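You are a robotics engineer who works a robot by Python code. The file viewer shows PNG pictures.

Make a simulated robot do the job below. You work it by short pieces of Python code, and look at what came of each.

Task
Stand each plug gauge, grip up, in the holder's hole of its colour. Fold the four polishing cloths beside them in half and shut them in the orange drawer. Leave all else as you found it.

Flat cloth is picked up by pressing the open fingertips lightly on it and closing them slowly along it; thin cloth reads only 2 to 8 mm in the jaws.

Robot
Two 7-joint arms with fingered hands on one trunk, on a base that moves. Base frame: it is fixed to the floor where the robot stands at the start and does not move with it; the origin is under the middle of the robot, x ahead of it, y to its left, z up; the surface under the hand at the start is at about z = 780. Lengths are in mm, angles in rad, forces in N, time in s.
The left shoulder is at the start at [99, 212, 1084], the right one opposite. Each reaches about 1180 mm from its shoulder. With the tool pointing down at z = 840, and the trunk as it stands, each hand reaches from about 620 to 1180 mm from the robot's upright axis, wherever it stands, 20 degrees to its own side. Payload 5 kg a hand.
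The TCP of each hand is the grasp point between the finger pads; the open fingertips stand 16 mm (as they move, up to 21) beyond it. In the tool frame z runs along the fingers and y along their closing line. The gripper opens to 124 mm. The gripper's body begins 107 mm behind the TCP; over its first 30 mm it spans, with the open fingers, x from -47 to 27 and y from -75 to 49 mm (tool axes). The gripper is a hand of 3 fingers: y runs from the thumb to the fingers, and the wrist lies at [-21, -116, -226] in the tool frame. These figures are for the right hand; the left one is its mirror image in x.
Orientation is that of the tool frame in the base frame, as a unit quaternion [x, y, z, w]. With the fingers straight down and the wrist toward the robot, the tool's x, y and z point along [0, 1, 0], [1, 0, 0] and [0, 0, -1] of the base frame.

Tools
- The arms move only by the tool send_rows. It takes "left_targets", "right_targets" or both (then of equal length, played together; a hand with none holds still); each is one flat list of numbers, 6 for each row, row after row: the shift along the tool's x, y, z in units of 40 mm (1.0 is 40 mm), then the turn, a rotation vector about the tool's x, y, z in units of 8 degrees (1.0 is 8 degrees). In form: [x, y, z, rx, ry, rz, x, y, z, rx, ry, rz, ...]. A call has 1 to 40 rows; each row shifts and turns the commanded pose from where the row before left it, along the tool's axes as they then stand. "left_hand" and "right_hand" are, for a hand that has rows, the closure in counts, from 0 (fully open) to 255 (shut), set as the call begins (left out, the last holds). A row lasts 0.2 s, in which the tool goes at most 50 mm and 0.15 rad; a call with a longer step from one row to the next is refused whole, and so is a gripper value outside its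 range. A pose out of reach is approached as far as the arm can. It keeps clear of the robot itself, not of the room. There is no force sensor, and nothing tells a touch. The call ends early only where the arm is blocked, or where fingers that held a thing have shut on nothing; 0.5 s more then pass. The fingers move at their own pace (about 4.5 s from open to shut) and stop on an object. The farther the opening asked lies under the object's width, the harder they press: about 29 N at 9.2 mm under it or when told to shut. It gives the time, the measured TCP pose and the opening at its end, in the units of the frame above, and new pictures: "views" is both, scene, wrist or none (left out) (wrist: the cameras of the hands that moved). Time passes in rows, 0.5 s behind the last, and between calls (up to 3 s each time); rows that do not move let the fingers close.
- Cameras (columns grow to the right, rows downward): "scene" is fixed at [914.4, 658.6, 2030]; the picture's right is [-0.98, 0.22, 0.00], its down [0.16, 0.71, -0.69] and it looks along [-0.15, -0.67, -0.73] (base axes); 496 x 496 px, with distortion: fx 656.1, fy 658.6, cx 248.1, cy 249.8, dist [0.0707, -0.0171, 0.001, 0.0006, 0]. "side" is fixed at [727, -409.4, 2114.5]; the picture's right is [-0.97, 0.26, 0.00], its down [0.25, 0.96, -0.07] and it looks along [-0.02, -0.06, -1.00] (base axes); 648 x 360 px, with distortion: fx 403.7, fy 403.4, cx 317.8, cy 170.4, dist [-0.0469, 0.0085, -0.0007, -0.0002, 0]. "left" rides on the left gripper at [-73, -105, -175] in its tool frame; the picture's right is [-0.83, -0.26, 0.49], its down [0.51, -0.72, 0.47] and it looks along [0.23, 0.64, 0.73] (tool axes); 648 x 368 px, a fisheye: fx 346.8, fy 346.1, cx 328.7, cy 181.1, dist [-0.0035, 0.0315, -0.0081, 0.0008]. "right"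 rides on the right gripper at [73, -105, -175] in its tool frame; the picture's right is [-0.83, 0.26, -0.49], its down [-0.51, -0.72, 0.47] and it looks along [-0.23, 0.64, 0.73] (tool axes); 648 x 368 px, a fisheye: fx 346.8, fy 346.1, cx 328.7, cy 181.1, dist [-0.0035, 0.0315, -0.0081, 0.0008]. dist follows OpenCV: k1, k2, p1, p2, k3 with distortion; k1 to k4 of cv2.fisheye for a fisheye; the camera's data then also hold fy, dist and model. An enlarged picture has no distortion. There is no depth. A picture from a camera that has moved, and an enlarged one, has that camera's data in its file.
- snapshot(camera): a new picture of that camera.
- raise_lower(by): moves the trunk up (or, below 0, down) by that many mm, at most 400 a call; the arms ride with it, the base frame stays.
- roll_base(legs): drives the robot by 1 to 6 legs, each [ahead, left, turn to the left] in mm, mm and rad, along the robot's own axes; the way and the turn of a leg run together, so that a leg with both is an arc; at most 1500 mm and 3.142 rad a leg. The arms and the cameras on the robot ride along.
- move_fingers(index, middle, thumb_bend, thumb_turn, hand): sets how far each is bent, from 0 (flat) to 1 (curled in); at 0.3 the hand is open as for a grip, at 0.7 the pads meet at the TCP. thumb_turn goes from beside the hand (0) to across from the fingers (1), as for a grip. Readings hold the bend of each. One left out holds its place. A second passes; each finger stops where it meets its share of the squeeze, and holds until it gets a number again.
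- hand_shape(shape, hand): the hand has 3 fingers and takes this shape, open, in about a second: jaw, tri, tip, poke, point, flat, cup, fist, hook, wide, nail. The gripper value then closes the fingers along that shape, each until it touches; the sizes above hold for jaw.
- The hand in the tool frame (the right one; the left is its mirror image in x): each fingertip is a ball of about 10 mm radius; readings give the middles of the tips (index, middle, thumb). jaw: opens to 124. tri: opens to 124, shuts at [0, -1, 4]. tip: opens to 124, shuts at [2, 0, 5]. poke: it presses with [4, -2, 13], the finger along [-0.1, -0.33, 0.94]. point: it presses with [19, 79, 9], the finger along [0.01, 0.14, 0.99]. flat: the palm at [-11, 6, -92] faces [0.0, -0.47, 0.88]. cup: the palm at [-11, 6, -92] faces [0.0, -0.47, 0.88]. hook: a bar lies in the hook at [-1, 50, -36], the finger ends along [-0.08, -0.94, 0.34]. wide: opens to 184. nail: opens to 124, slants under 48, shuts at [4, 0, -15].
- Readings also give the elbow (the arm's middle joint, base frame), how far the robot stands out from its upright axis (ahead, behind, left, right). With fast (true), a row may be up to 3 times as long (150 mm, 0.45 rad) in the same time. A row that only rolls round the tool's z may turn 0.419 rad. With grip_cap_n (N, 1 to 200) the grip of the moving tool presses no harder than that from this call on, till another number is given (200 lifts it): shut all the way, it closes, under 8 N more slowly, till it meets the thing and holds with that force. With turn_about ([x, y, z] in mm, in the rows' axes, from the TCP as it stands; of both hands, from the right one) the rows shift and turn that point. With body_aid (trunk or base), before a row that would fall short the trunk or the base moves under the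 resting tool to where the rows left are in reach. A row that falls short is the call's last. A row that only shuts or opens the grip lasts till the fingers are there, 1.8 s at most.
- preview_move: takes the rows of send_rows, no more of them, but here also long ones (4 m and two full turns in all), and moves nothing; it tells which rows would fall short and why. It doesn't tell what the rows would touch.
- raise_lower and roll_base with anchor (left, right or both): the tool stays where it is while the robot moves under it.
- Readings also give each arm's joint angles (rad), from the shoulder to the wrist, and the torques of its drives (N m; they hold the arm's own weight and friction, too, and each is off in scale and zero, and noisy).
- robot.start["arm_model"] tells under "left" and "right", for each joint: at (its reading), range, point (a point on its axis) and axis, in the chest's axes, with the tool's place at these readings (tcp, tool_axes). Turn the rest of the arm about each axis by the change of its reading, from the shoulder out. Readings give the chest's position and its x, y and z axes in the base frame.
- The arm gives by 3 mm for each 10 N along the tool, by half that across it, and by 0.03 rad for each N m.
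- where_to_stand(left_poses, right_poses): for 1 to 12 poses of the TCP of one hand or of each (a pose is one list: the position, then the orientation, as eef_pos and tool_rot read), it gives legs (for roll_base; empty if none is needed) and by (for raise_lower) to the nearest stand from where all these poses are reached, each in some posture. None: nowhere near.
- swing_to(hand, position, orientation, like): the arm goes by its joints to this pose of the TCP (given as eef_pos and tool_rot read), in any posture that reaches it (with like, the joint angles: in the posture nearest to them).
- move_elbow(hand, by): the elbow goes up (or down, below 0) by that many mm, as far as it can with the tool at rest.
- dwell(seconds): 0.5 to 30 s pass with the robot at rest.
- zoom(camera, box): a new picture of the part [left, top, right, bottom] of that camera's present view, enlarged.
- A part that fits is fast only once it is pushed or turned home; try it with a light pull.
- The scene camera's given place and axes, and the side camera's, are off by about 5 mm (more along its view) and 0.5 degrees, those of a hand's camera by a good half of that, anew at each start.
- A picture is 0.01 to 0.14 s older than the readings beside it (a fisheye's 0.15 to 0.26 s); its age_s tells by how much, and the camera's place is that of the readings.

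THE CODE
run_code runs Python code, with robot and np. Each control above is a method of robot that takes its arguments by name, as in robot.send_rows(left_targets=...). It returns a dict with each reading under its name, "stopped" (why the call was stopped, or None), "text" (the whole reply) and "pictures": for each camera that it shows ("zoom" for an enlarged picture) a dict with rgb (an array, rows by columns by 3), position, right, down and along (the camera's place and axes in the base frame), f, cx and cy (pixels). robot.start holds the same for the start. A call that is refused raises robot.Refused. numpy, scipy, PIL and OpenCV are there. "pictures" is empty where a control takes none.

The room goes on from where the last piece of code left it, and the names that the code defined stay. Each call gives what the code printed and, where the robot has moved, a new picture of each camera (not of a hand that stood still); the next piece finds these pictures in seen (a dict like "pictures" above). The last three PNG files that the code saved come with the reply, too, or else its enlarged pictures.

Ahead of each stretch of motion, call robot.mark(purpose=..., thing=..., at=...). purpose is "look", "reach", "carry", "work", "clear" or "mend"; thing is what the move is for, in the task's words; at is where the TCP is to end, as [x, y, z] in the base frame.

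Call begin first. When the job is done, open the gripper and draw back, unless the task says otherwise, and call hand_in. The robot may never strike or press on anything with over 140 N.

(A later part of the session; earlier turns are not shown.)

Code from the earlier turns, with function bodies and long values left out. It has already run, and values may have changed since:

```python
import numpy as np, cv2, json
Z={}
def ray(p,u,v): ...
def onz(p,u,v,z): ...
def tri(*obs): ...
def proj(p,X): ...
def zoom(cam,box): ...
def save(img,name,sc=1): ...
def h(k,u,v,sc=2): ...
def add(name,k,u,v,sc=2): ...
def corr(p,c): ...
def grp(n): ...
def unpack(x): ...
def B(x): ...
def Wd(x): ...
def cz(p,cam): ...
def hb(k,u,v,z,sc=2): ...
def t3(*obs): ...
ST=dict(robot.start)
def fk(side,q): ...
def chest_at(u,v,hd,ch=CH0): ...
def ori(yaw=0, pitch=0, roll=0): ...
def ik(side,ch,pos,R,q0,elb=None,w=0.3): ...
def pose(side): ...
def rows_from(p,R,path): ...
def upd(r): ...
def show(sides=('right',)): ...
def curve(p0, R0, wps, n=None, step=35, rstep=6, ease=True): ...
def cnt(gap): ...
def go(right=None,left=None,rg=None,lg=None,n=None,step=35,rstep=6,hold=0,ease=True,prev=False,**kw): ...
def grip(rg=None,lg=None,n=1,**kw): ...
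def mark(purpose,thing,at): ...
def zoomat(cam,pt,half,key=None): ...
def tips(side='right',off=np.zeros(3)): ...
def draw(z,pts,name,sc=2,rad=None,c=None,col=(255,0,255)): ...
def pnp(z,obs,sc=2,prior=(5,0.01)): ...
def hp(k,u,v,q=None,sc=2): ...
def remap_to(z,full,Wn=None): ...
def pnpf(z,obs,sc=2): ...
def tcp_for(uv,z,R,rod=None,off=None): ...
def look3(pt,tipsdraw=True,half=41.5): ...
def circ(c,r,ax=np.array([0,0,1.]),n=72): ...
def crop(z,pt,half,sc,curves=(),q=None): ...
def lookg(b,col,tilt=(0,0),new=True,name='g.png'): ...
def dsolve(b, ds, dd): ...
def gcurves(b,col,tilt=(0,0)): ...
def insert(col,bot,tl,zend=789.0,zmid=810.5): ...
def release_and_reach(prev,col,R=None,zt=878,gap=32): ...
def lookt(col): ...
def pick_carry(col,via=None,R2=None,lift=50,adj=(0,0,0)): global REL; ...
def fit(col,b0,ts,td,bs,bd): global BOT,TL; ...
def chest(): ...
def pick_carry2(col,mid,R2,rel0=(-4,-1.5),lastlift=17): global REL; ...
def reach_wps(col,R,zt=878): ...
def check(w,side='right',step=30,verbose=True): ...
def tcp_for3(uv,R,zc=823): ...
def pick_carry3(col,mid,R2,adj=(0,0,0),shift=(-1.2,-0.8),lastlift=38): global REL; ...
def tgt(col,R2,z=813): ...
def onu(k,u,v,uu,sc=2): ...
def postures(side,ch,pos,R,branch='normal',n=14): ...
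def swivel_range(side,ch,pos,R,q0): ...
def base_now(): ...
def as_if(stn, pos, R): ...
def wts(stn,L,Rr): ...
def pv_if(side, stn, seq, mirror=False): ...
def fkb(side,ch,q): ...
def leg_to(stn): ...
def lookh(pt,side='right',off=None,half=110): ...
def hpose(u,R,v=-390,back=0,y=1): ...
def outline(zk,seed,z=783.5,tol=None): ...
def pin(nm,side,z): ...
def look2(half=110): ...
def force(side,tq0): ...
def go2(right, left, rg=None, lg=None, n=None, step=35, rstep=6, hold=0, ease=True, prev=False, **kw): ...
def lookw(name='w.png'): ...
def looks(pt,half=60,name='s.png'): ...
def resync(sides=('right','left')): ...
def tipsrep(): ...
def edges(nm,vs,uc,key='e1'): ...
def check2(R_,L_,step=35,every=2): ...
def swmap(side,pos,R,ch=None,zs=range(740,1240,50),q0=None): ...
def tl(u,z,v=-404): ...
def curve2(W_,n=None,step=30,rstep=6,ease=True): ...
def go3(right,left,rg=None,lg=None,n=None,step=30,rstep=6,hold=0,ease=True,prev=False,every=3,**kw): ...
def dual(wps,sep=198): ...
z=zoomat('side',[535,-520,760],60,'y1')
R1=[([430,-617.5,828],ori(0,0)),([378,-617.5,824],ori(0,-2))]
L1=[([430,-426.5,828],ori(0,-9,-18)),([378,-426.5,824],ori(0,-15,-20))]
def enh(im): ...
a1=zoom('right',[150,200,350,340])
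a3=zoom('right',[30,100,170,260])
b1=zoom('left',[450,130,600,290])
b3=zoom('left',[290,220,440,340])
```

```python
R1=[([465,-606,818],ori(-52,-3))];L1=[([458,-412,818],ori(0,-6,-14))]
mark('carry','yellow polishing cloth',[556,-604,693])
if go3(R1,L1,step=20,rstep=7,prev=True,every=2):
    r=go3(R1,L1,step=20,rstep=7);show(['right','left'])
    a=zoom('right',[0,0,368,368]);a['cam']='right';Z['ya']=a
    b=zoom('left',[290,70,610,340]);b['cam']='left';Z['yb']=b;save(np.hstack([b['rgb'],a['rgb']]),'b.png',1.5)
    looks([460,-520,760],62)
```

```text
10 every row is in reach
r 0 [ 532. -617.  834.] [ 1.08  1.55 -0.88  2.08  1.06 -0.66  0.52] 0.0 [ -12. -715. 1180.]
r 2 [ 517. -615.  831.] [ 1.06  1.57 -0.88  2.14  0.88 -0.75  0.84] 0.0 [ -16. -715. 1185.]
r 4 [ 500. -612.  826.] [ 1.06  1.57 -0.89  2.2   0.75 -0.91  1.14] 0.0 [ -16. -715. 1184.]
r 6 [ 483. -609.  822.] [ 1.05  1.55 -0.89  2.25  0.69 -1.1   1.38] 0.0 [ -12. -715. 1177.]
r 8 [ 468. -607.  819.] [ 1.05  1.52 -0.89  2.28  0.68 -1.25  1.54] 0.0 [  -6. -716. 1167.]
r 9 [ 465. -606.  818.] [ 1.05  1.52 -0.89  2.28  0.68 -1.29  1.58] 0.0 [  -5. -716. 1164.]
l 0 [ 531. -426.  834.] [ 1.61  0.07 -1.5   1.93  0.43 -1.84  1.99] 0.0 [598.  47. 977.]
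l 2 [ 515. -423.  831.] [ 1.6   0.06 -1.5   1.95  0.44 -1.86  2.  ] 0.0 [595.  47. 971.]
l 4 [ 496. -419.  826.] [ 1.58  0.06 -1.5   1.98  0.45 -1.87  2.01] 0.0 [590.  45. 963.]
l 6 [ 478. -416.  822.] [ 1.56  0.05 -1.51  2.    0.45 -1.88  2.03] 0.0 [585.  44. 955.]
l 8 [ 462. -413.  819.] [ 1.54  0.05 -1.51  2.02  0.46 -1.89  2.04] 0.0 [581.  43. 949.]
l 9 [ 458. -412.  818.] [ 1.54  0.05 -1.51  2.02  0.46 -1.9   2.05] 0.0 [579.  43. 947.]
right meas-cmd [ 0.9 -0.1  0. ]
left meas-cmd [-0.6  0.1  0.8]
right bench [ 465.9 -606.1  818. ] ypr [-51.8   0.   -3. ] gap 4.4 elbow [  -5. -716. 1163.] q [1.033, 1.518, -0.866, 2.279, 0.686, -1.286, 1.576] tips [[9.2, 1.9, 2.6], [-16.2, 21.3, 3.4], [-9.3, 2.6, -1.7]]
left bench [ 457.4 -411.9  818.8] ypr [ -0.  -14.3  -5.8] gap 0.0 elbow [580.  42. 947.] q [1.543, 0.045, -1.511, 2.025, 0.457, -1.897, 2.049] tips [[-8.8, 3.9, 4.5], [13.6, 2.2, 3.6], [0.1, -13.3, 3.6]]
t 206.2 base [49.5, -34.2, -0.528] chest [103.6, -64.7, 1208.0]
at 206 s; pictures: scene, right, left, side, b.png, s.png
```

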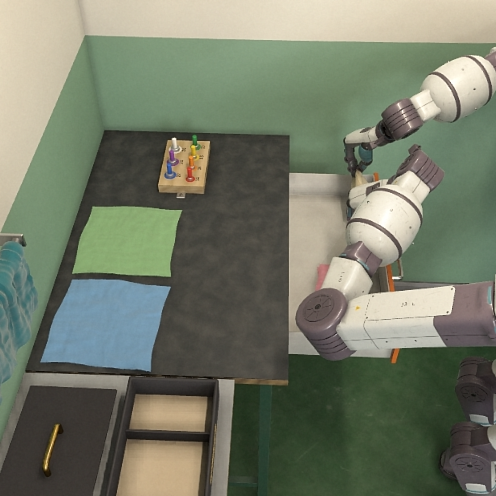

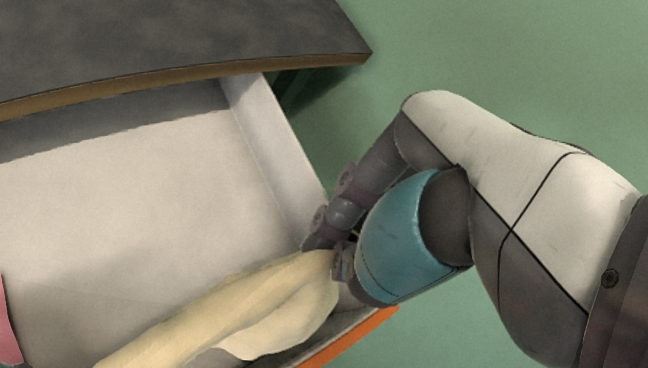

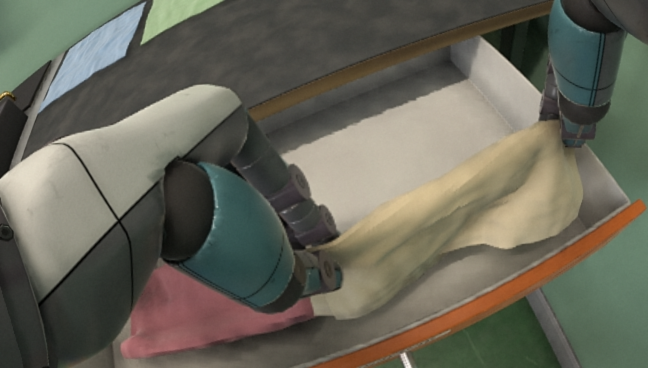

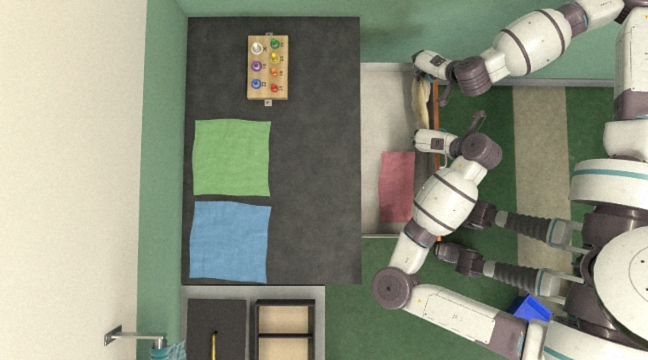

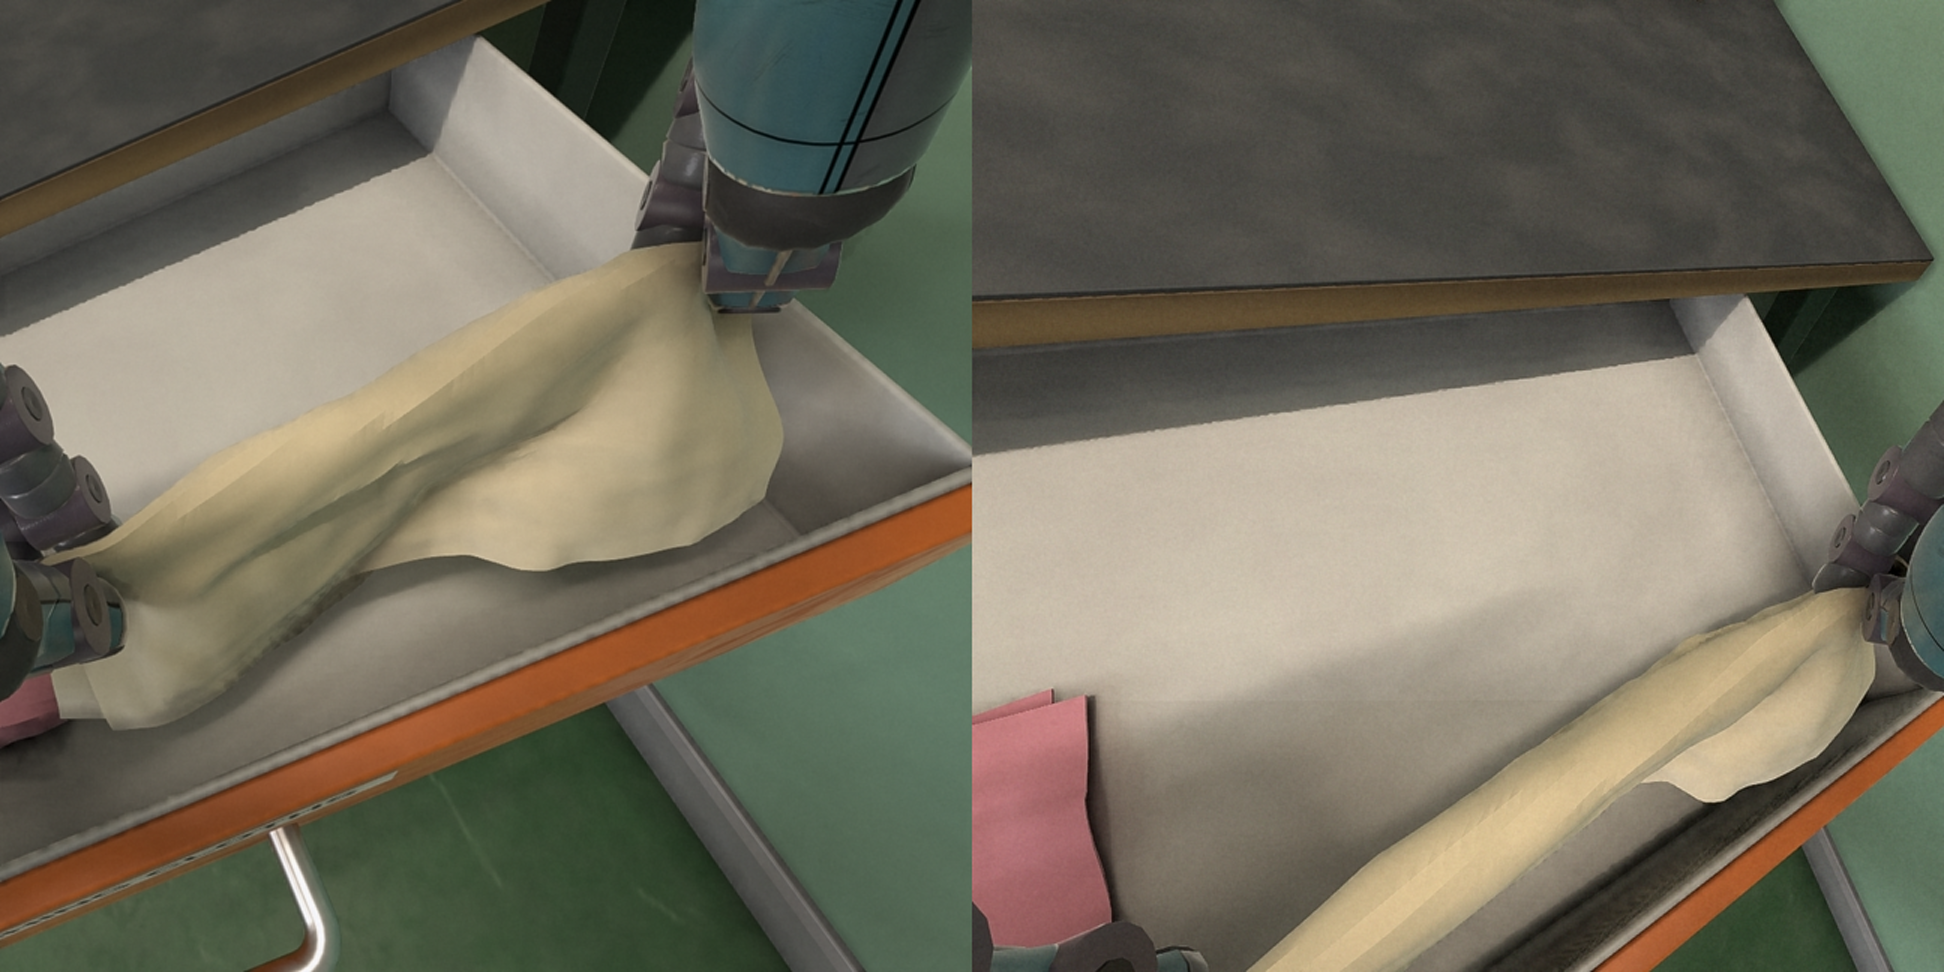

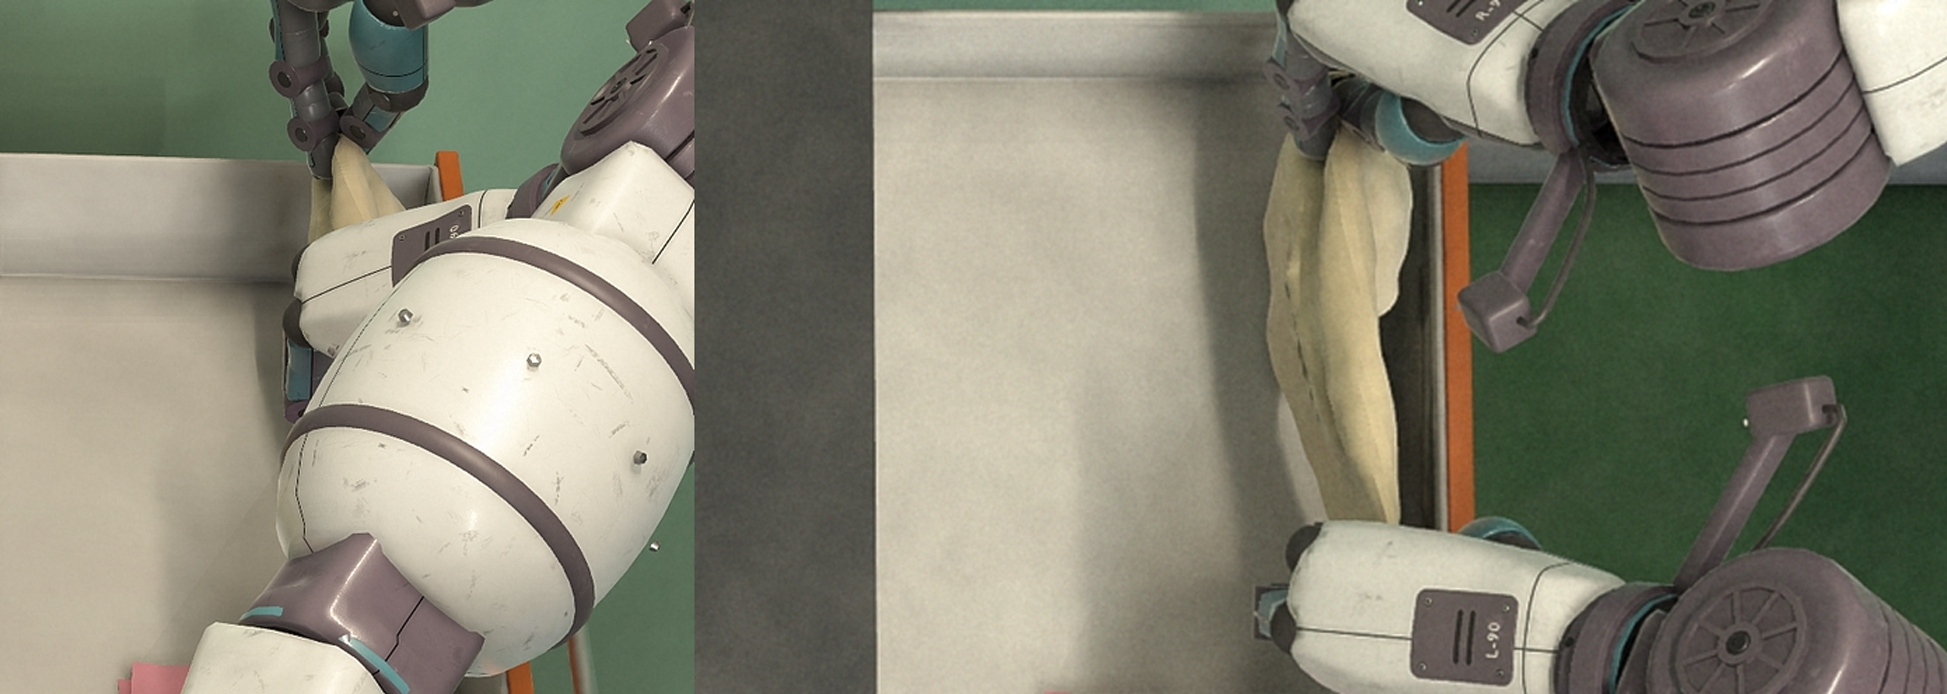

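```python
pth=[(450,792,-52,-14),(483,773,-52,-14),(520,743,-50,-12),(546,711,-45,-9),(558,693,-40,-6)]
R1=[([u+5,-600,z],ori(y,-6)) for u,z,y,ro in pth];L1=[([u,-406,z],ori(0,-8,ro)) for u,z,y,ro in pth]
if go3(R1,L1,step=18,prev=True,every=4):
    r=go3(R1,L1,step=18);show(['right','left'])
    a=zoom('right',[100,60,400,368]);a['cam']='right';Z['ya']=a
    b=zoom('left',[290,70,610,368]);b['cam']='left';Z['yb']=b;save(np.hstack([b['rgb'],a['rgb']]),'b.png',1.5)
    looks([520,-510,690],62)
```

```text
13 every row is in reach
r 0 [ 461. -604.  811.] [ 1.02  1.52 -0.87  2.28  0.68 -1.28  1.59] 0.0 [  -6. -716. 1164.]
r 4 [ 485. -600.  775.] [ 1.03  1.42 -0.89  2.2   0.68 -1.29  1.54] 0.0 [  19. -714. 1121.]
r 8 [ 536. -600.  731.] [ 1.05  1.28 -0.91  2.06  0.62 -1.26  1.43] 0.0 [  57. -705. 1066.]
r 12 [ 563. -600.  693.] [ 1.06  1.21 -0.95  1.95  0.6  -1.15  1.28] 0.0 [  74. -698. 1041.]
l 0 [ 454. -410.  811.] [ 1.53  0.05 -1.52  2.02  0.46 -1.89  2.05] 0.0 [578.  45. 943.]
l 4 [ 480. -406.  775.] [ 1.51  0.1  -1.53  1.97  0.45 -1.78  2.02] 0.0 [579.  71. 934.]
l 8 [ 531. -406.  731.] [ 1.52  0.13 -1.54  1.85  0.46 -1.69  1.94] 0.0 [583.  81. 936.]
l 12 [ 558. -406.  693.] [ 1.52  0.1  -1.57  1.72  0.48 -1.66  1.88] 0.0 [581.  70. 936.]
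right meas-cmd [ 0.5 -0.4 -0.8]
left meas-cmd [-0.4  0.4  0.4]
right bench [ 563.5 -600.4  692.2] ypr [-39.8  -0.2  -6.1] gap 4.4 elbow [  78. -700. 1048.] q [1.103, 1.222, -1.0, 1.95, 0.609, -1.134, 1.292] tips [[9.2, 1.9, 2.6], [-16.2, 21.3, 3.4], [-9.3, 2.6, -1.7]]
left bench [ 557.6 -405.6  693.4] ypr [-0.1 -5.9 -7.8] gap 0.0 elbow [581.  71. 935.] q [1.518, 0.103, -1.569, 1.726, 0.476, -1.658, 1.876] tips [[-8.8, 3.9, 4.5], [13.6, 2.2, 3.6], [0.1, -13.3, 3.6]]
t 209.5 base [49.5, -34.2, -0.526] chest [103.6, -64.8, 1207.9]
at 209 s; pictures: scene, right, left, side, b.png, s.png
```

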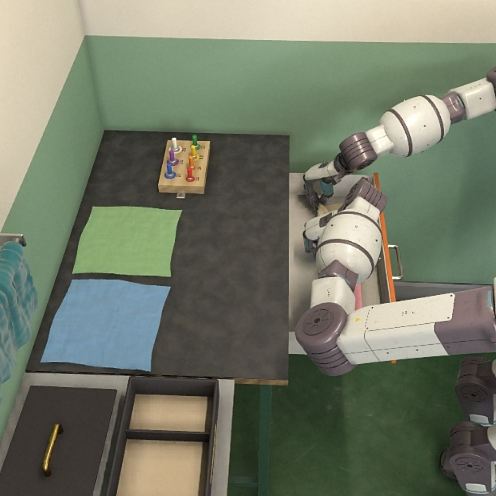

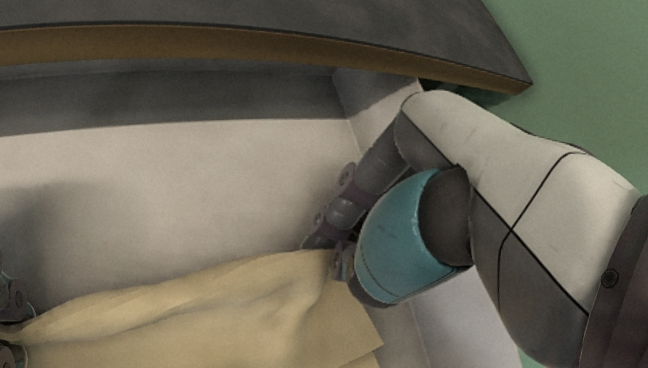

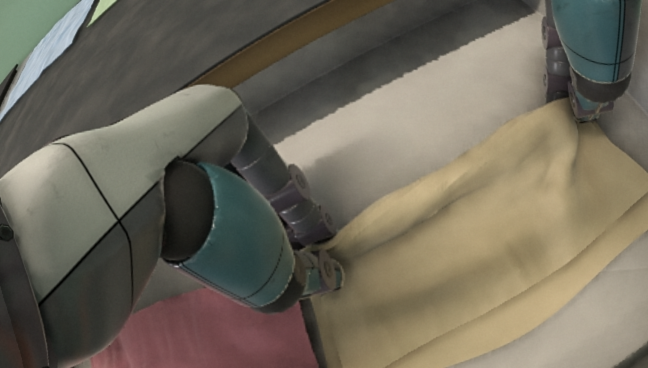

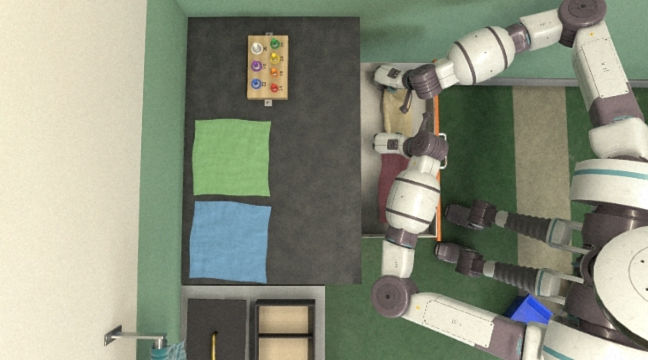

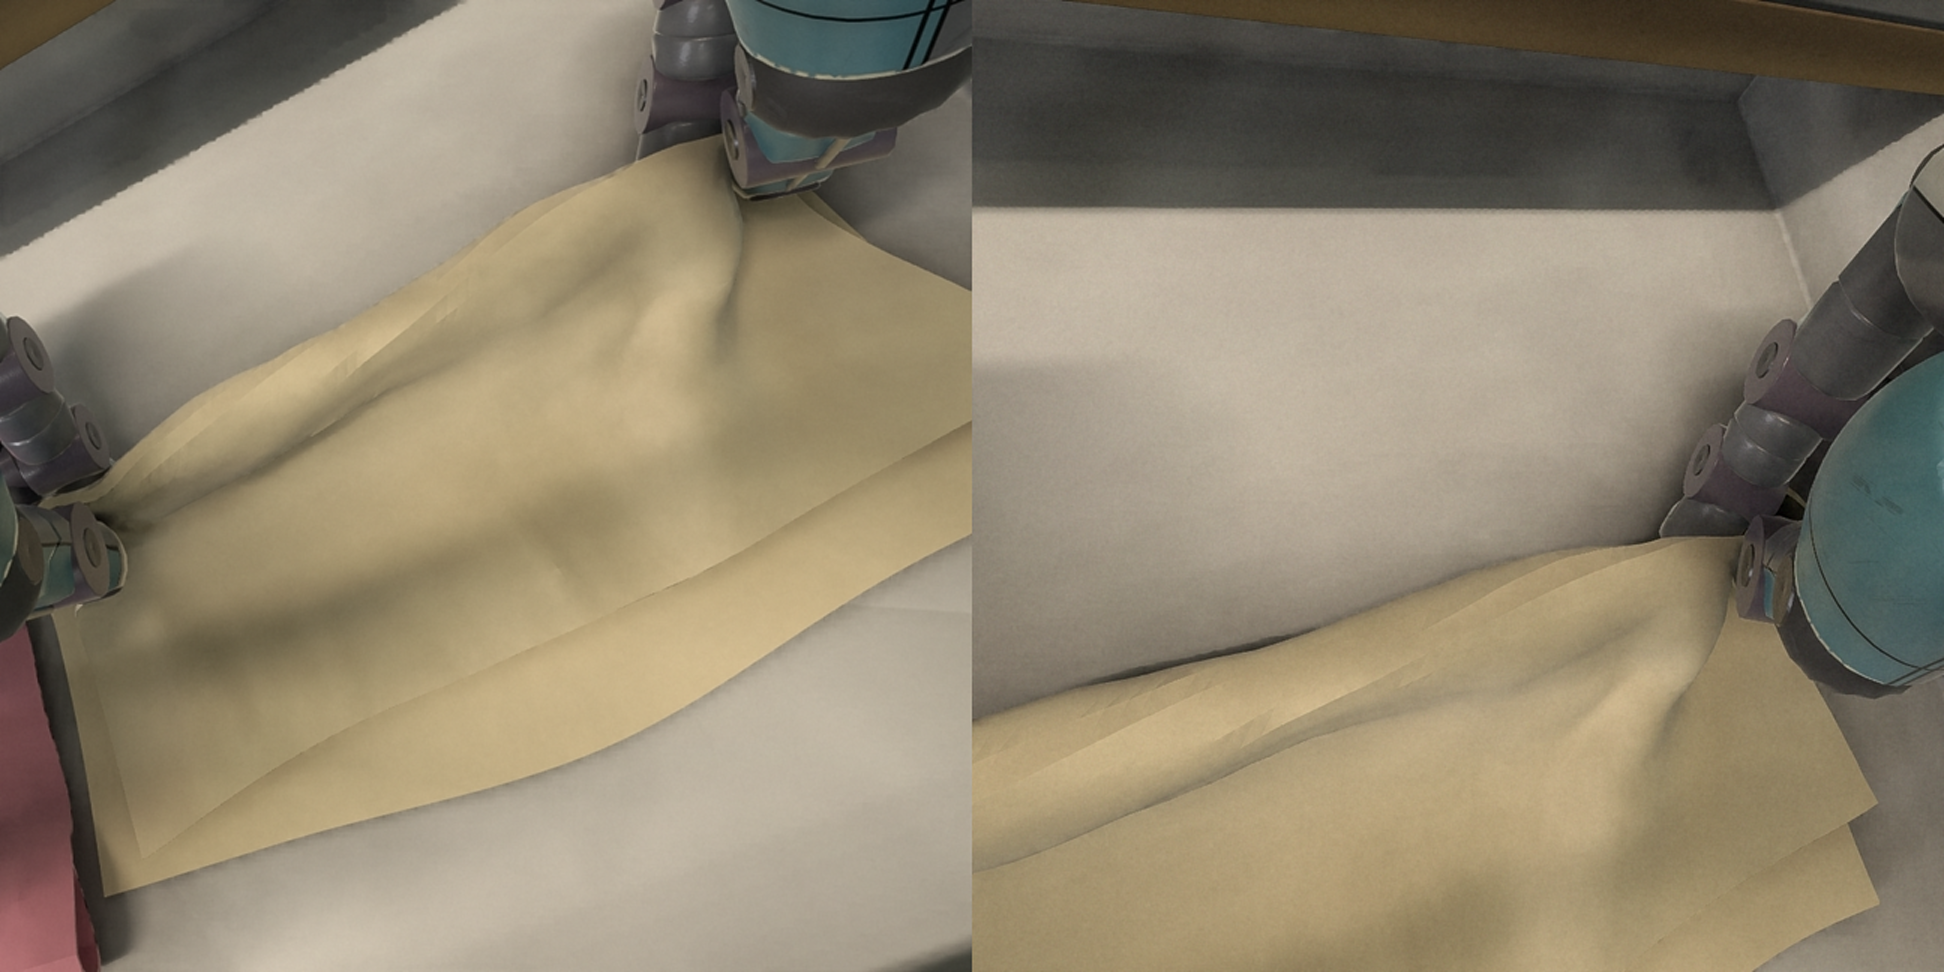

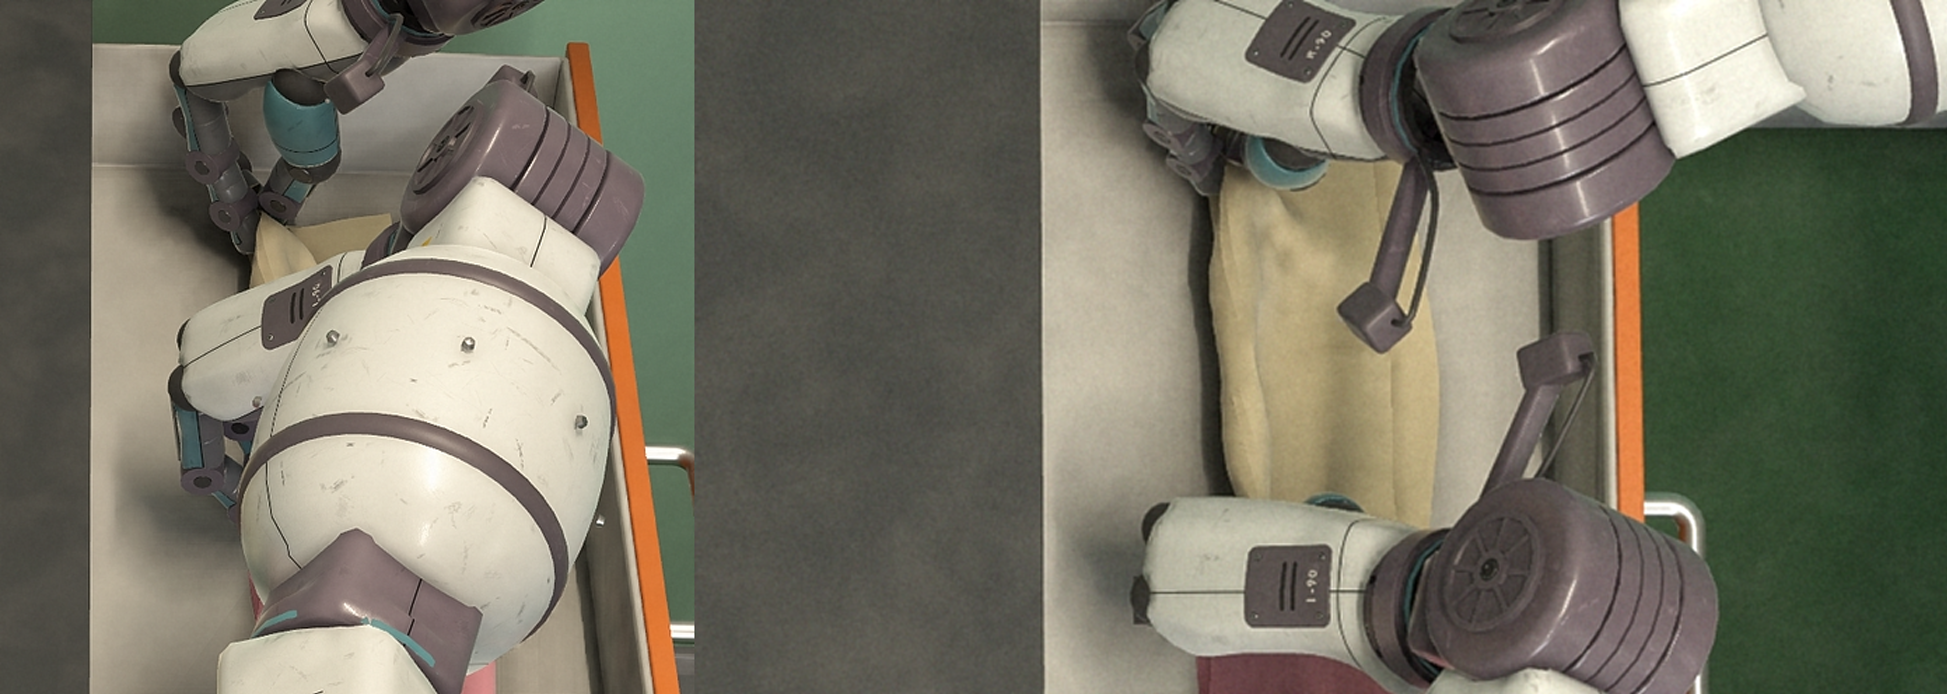

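```python
print('left corners',hb('yb',105,895,670,1.5),hb('yb',143,857,673,1.5));print('right corners',hb('ya',1879-972,904,670,1.5),hb('ya',1879-972,803,673,1.5))
mark('clear','yellow polishing cloth',[568,-600,694])
r=go3([([568,-599,694],ori(-33,-5))],[([563,-406,694],ori(0,-6,-5))],rg=cnt(42),lg=cnt(42),n=6,hold=1)
tipsrep()
a=zoom('right',[100,60,400,368]);a['cam']='right';Z['ya']=a
b=zoom('left',[290,70,610,368]);b['cam']='left';Z['yb']=b;save(np.hstack([b['rgb'],a['rgb']]),'b.png',1.5)
looks([540,-510,690],62)
```

```text
left corners [ 472.3 -375.4  670. ] [ 476.6 -389.2  673. ]
right corners [ 469.1 -621.4  670. ] [ 490.8 -628.8  673. ]
right meas-cmd [ 0.3 -0.4 -0.9]
left meas-cmd [-1.   0.5  0.8]
   right z 693.1 gap 42.2 [(31.1, 5.7), (30.7, 5.5), (-31.6, 4.3)]
   left z 694.8 gap 42.2 [(31.9, 5.2), (30.2, 4.9), (-32.0, 4.0)]
at 211 s; pictures: scene, right, left, side, b.png, s.png
```

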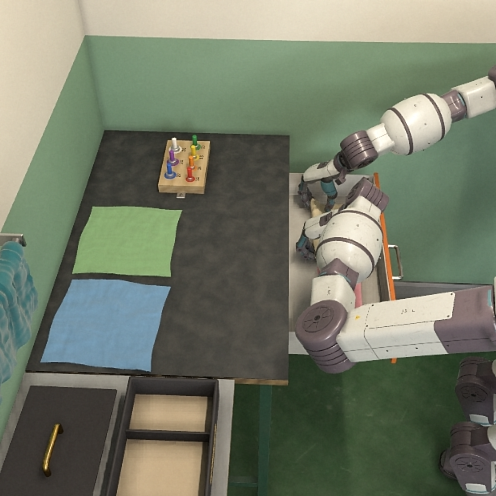

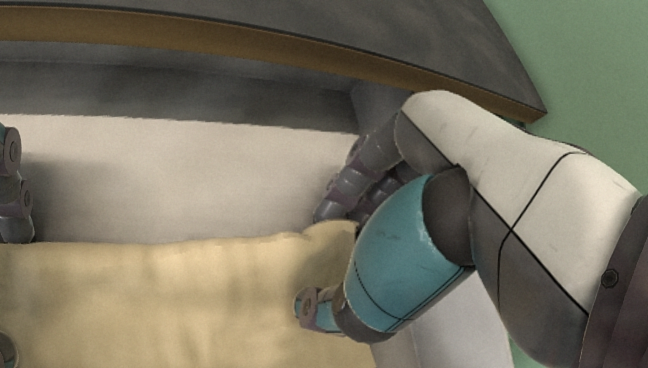

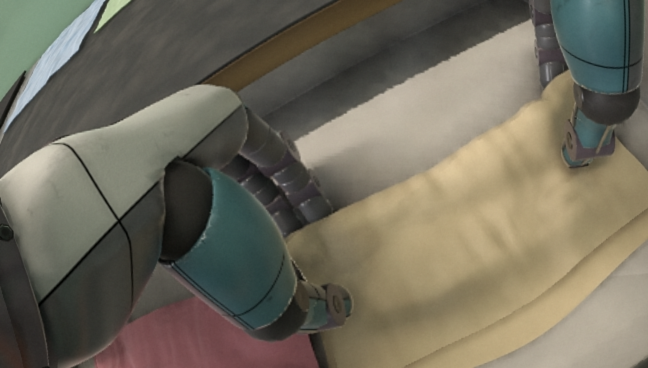

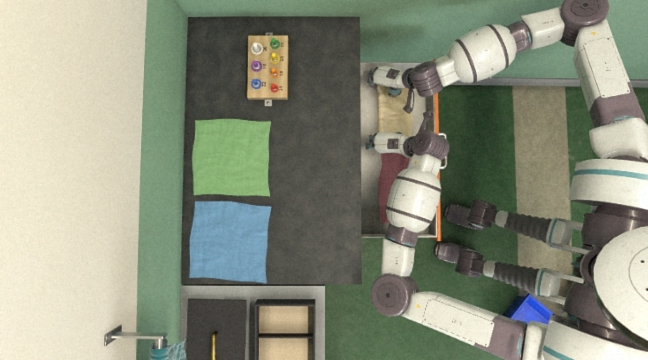

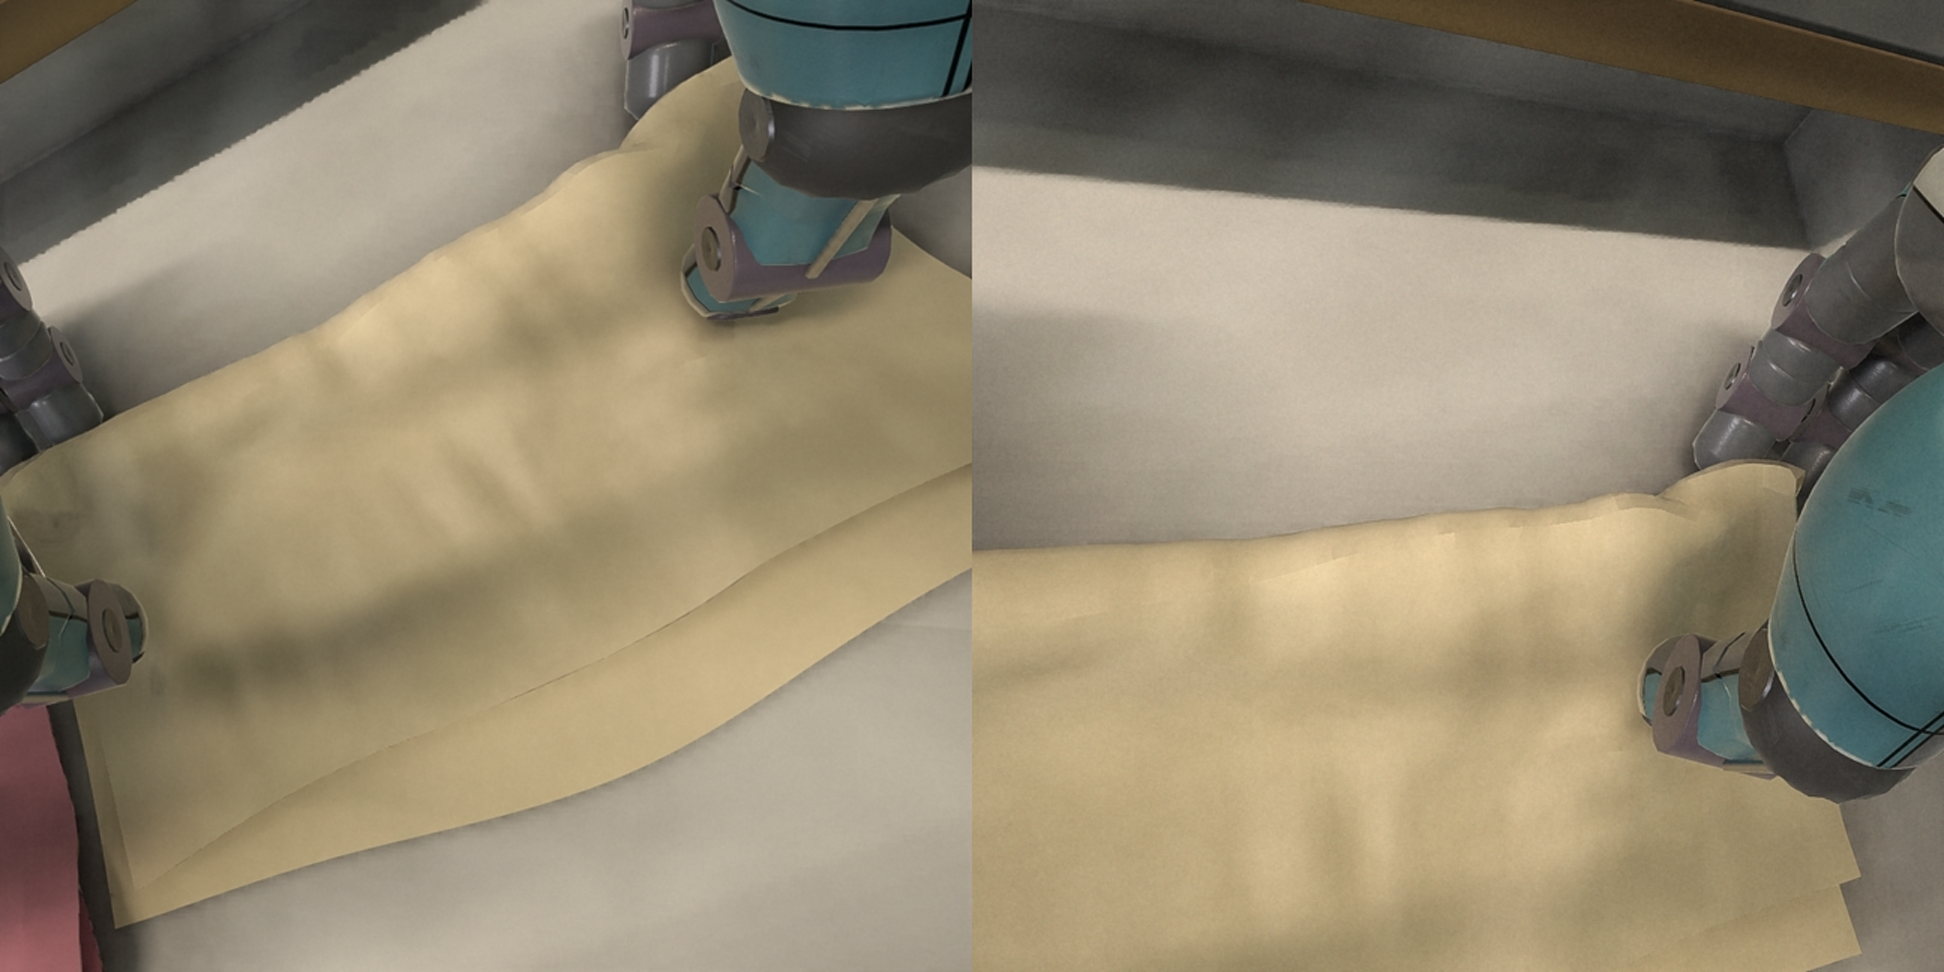

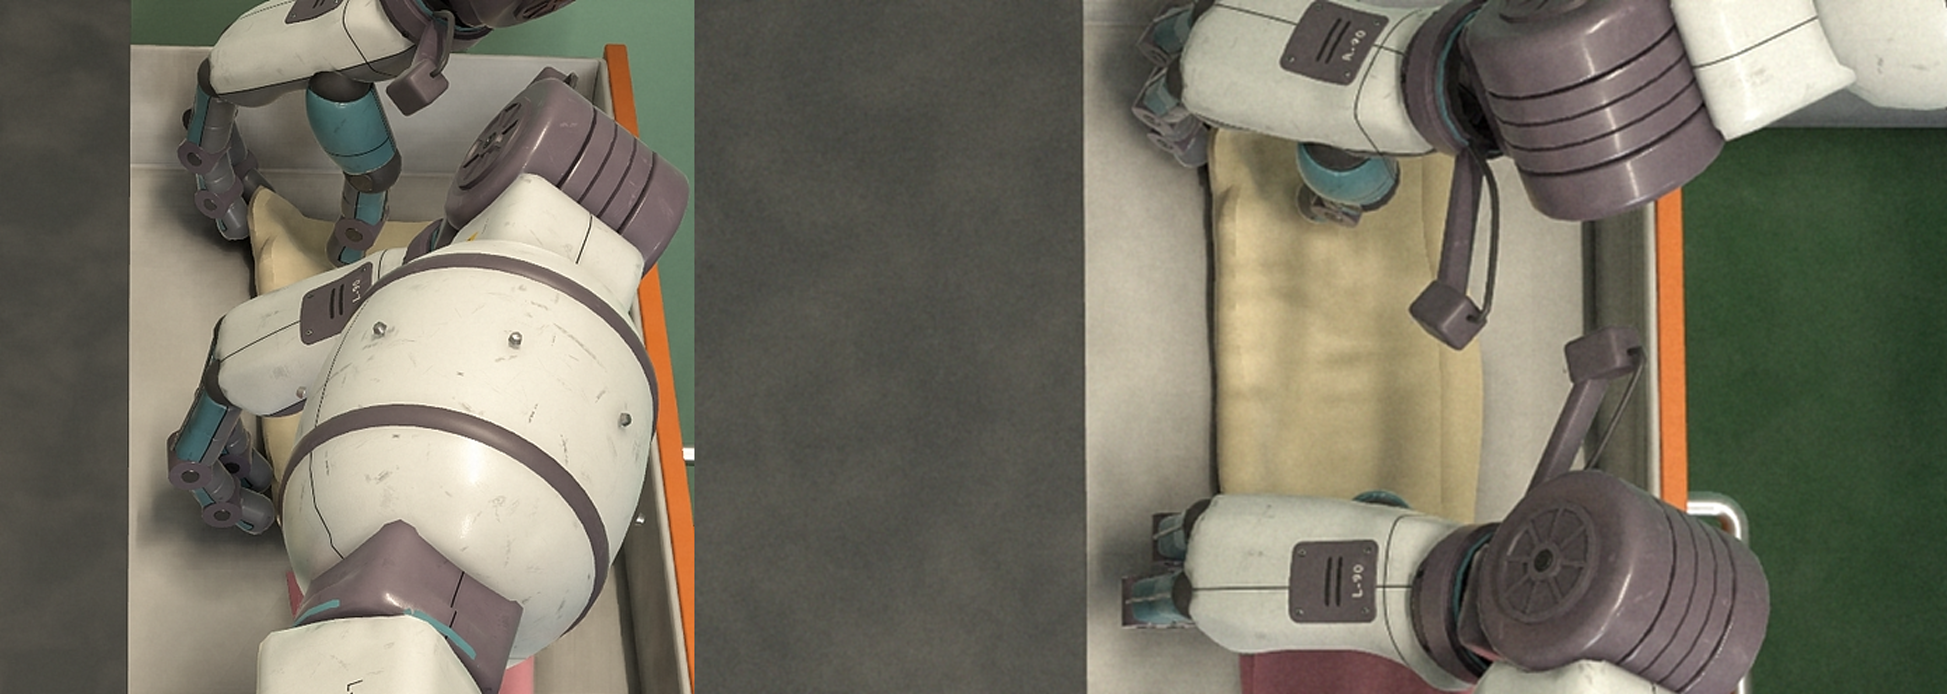

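```python
eg=edges('green',[-465,-455,-445,-430,-400,-345,-290,-260,-245,-230],1086);cv2.imwrite('e1.png',cv2.imread('e.png'))
eb=edges('blue',[-185,-170,-150,-120,-70,-20,10,30,45],1086)
gr=pin('green','right',800)+[0,2,0];gl=pin('green','left',800)+[0,-2,0];print(gr,gl)
R1=[([570,-599,735],ori(-28,-4)),([580,-585,815],ori(-18,-1)),([760,-520,870],ori(-4,0)),([1040,-450,850],ori(0,0)),([gr[0],gr[1],800],ori(0,0))]
L1=[([565,-406,735],ori(0,-4,-5)),([575,-388,815],ori(0,-1,-6)),([760,-322,870],ori(0,0,-3)),([1040,-252,850],ori(0,0)),([gl[0],gl[1],800],ori(0,0))]
go3(R1,L1,step=38,prev=True,every=3)
for pos in ([1094,29,793],):swmap('left',pos,ori(0),zs=range(900,1200,90))
for pos in ([1083,-169,793],):swmap('right',pos,ori(0),zs=range(900,1200,90))
```

```text
v, near, far, mid
[[-465.  1029.  1208.  1118.5]
 [-455.   958.5 1207.5 1083. ]
 [-445.   960.  1207.  1083.5]
 [-430.   962.  1208.  1085. ]
 [-400.   965.  1209.5 1087.2]
 [-345.   964.  1215.5 1089.8]
 [-290.   966.  1212.5 1089.2]
 [-260.   965.  1209.  1087. ]
 [-245.   963.  1209.  1086. ]
 [-230.   961.  1208.5 1084.8]]
v, near, far, mid
[[-185.  1004.5 1204.5 1104.5]
 [-170.   955.  1205.  1080. ]
 [-150.   959.  1207.5 1083.2]
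 [-120.   964.  1212.  1088. ]
 [ -70.   965.5 1219.5 1092.5]
 [ -20.   970.  1218.  1094. ]
 [  10.   971.5 1217.  1094.2]
 [  30.   971.  1217.5 1094.2]
 [  45.   969.5 1218.  1093.8]]
[1086.6 -444.   797. ] [1085.5 -247.3  796. ]
23 right hand would fall short: row 22, 23 (row 22: the arm is stretched; short by 8.0 mm and 0.0 rad; the last pose is in reach with the trunk moved by -50.0 mm; with body_aid the robot looks for a place from which the rows are in reach)
r 0 [ 568. -599.  706.] [ 1.11  1.25 -1.    1.96  0.64 -1.05  1.16] 0.0 [  71. -704. 1059.]
r 3 [ 573. -596.  772.] [ 1.17  1.32 -0.97  2.03  0.75 -1.02  1.01] 0.0 [  57. -712. 1093.]
r 6 [ 607. -570.  838.] [ 1.28  1.29 -0.93  2.05  0.88 -1.04  0.81] 0.0 [  77. -713. 1096.]
r 9 [ 719. -532.  867.] [ 1.44  1.04 -0.95  1.85  0.93 -1.14  0.59] 0.0 [ 187. -688. 1052.]
r 12 [ 829. -500.  869.] [ 1.56  0.81 -0.99  1.59  0.93 -1.15  0.46] 0.0 [ 291. -642. 1034.]
r 15 [ 942. -470.  863.] [ 1.67  0.57 -1.02  1.23  0.93 -1.1   0.32] 0.0 [ 392. -570. 1039.]
r 18 [1035. -451.  851.] [ 1.77  0.31 -1.03  0.77  0.98 -0.99  0.1 ] 0.0 [ 476. -477. 1067.]
r 21 [1079. -445.  810.] [ 1.87  0.04 -0.88  0.16  1.02 -0.81 -0.25] 4.0 [ 536. -359. 1114.]
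r 22 [1087. -444.  800.] [ 1.85  0.02 -0.73  0.16  0.87 -0.79 -0.26] 11.1 [ 535. -357. 1108.]
l 0 [ 563. -406.  706.] [ 1.54  0.09 -1.57  1.73  0.46 -1.7   1.88] 0.0 [583.  64. 942.]
l 3 [ 568. -401.  772.] [ 1.6   0.1  -1.53  1.82  0.48 -1.8   1.88] 0.0 [599.  62. 970.]
l 6 [ 603. -372.  838.] [ 1.67  0.16 -1.47  1.9   0.54 -1.85  1.84] 0.0 [ 622.   89. 1005.]
l 9 [ 719. -334.  867.] [ 1.75  0.28 -1.4   1.8   0.6  -1.73  1.66] 0.0 [ 643.  140. 1043.]
l 12 [ 829. -302.  869.] [ 1.79  0.33 -1.38  1.61  0.64 -1.57  1.49] 0.0 [ 650.  166. 1063.]
l 15 [ 942. -271.  863.] [ 1.82  0.33 -1.37  1.34  0.68 -1.4   1.29] 0.0 [ 654.  162. 1077.]
l 18 [1035. -253.  851.] [ 1.85  0.25 -1.36  1.02  0.72 -1.24  1.11] 0.0 [ 655.  124. 1088.]
l 21 [1078. -248.  810.] [ 1.83  0.16 -1.35  0.76  0.73 -1.1   1.  ] 0.0 [ 647.   81. 1079.]
l 22 [1086. -247.  800.] [ 1.83  0.14 -1.35  0.7   0.74 -1.07  0.98] 0.0 [ 644.   70. 1077.]
left [1094, 29, 793]
   900 [ 1.34  0.21 -0.12  1.13  0.07 -1.3   0.27] 0.0 [566. 160. 900.]
   990 [ 1.53  0.55 -0.85  1.13  0.57 -1.16  0.69] 0.0 [604. 286. 990.]
   1080 [ 1.78  0.65 -1.39  1.13  0.86 -1.    0.91] 0.0 [ 629.  316. 1080.]
   1170 [ 2.06  0.63 -1.94  1.13  1.11 -0.8   1.08] 0.0 [ 648.  304. 1170.]
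right [1083, -169, 793]
   900 [ 1.61 -0.29 -0.15  0.55 -0.04 -1.    0.07] 3.5 [ 521. -217. 1016.]
   990 [ 1.63 -0.3  -0.15  0.52 -0.04 -0.99  0.07] 1.1 [ 524. -217. 1024.]
   1080 [ 1.83 -0.09 -1.33  0.5   0.96 -0.85  0.41] 0.0 [ 540. -291. 1080.]
   1170 [ 2.1  -0.19 -2.55  0.5   2.22 -0.54  0.4 ] 0.1 [ 556. -261. 1168.]
at 211 s; pictures: scene, side, e1.png, e.png
```

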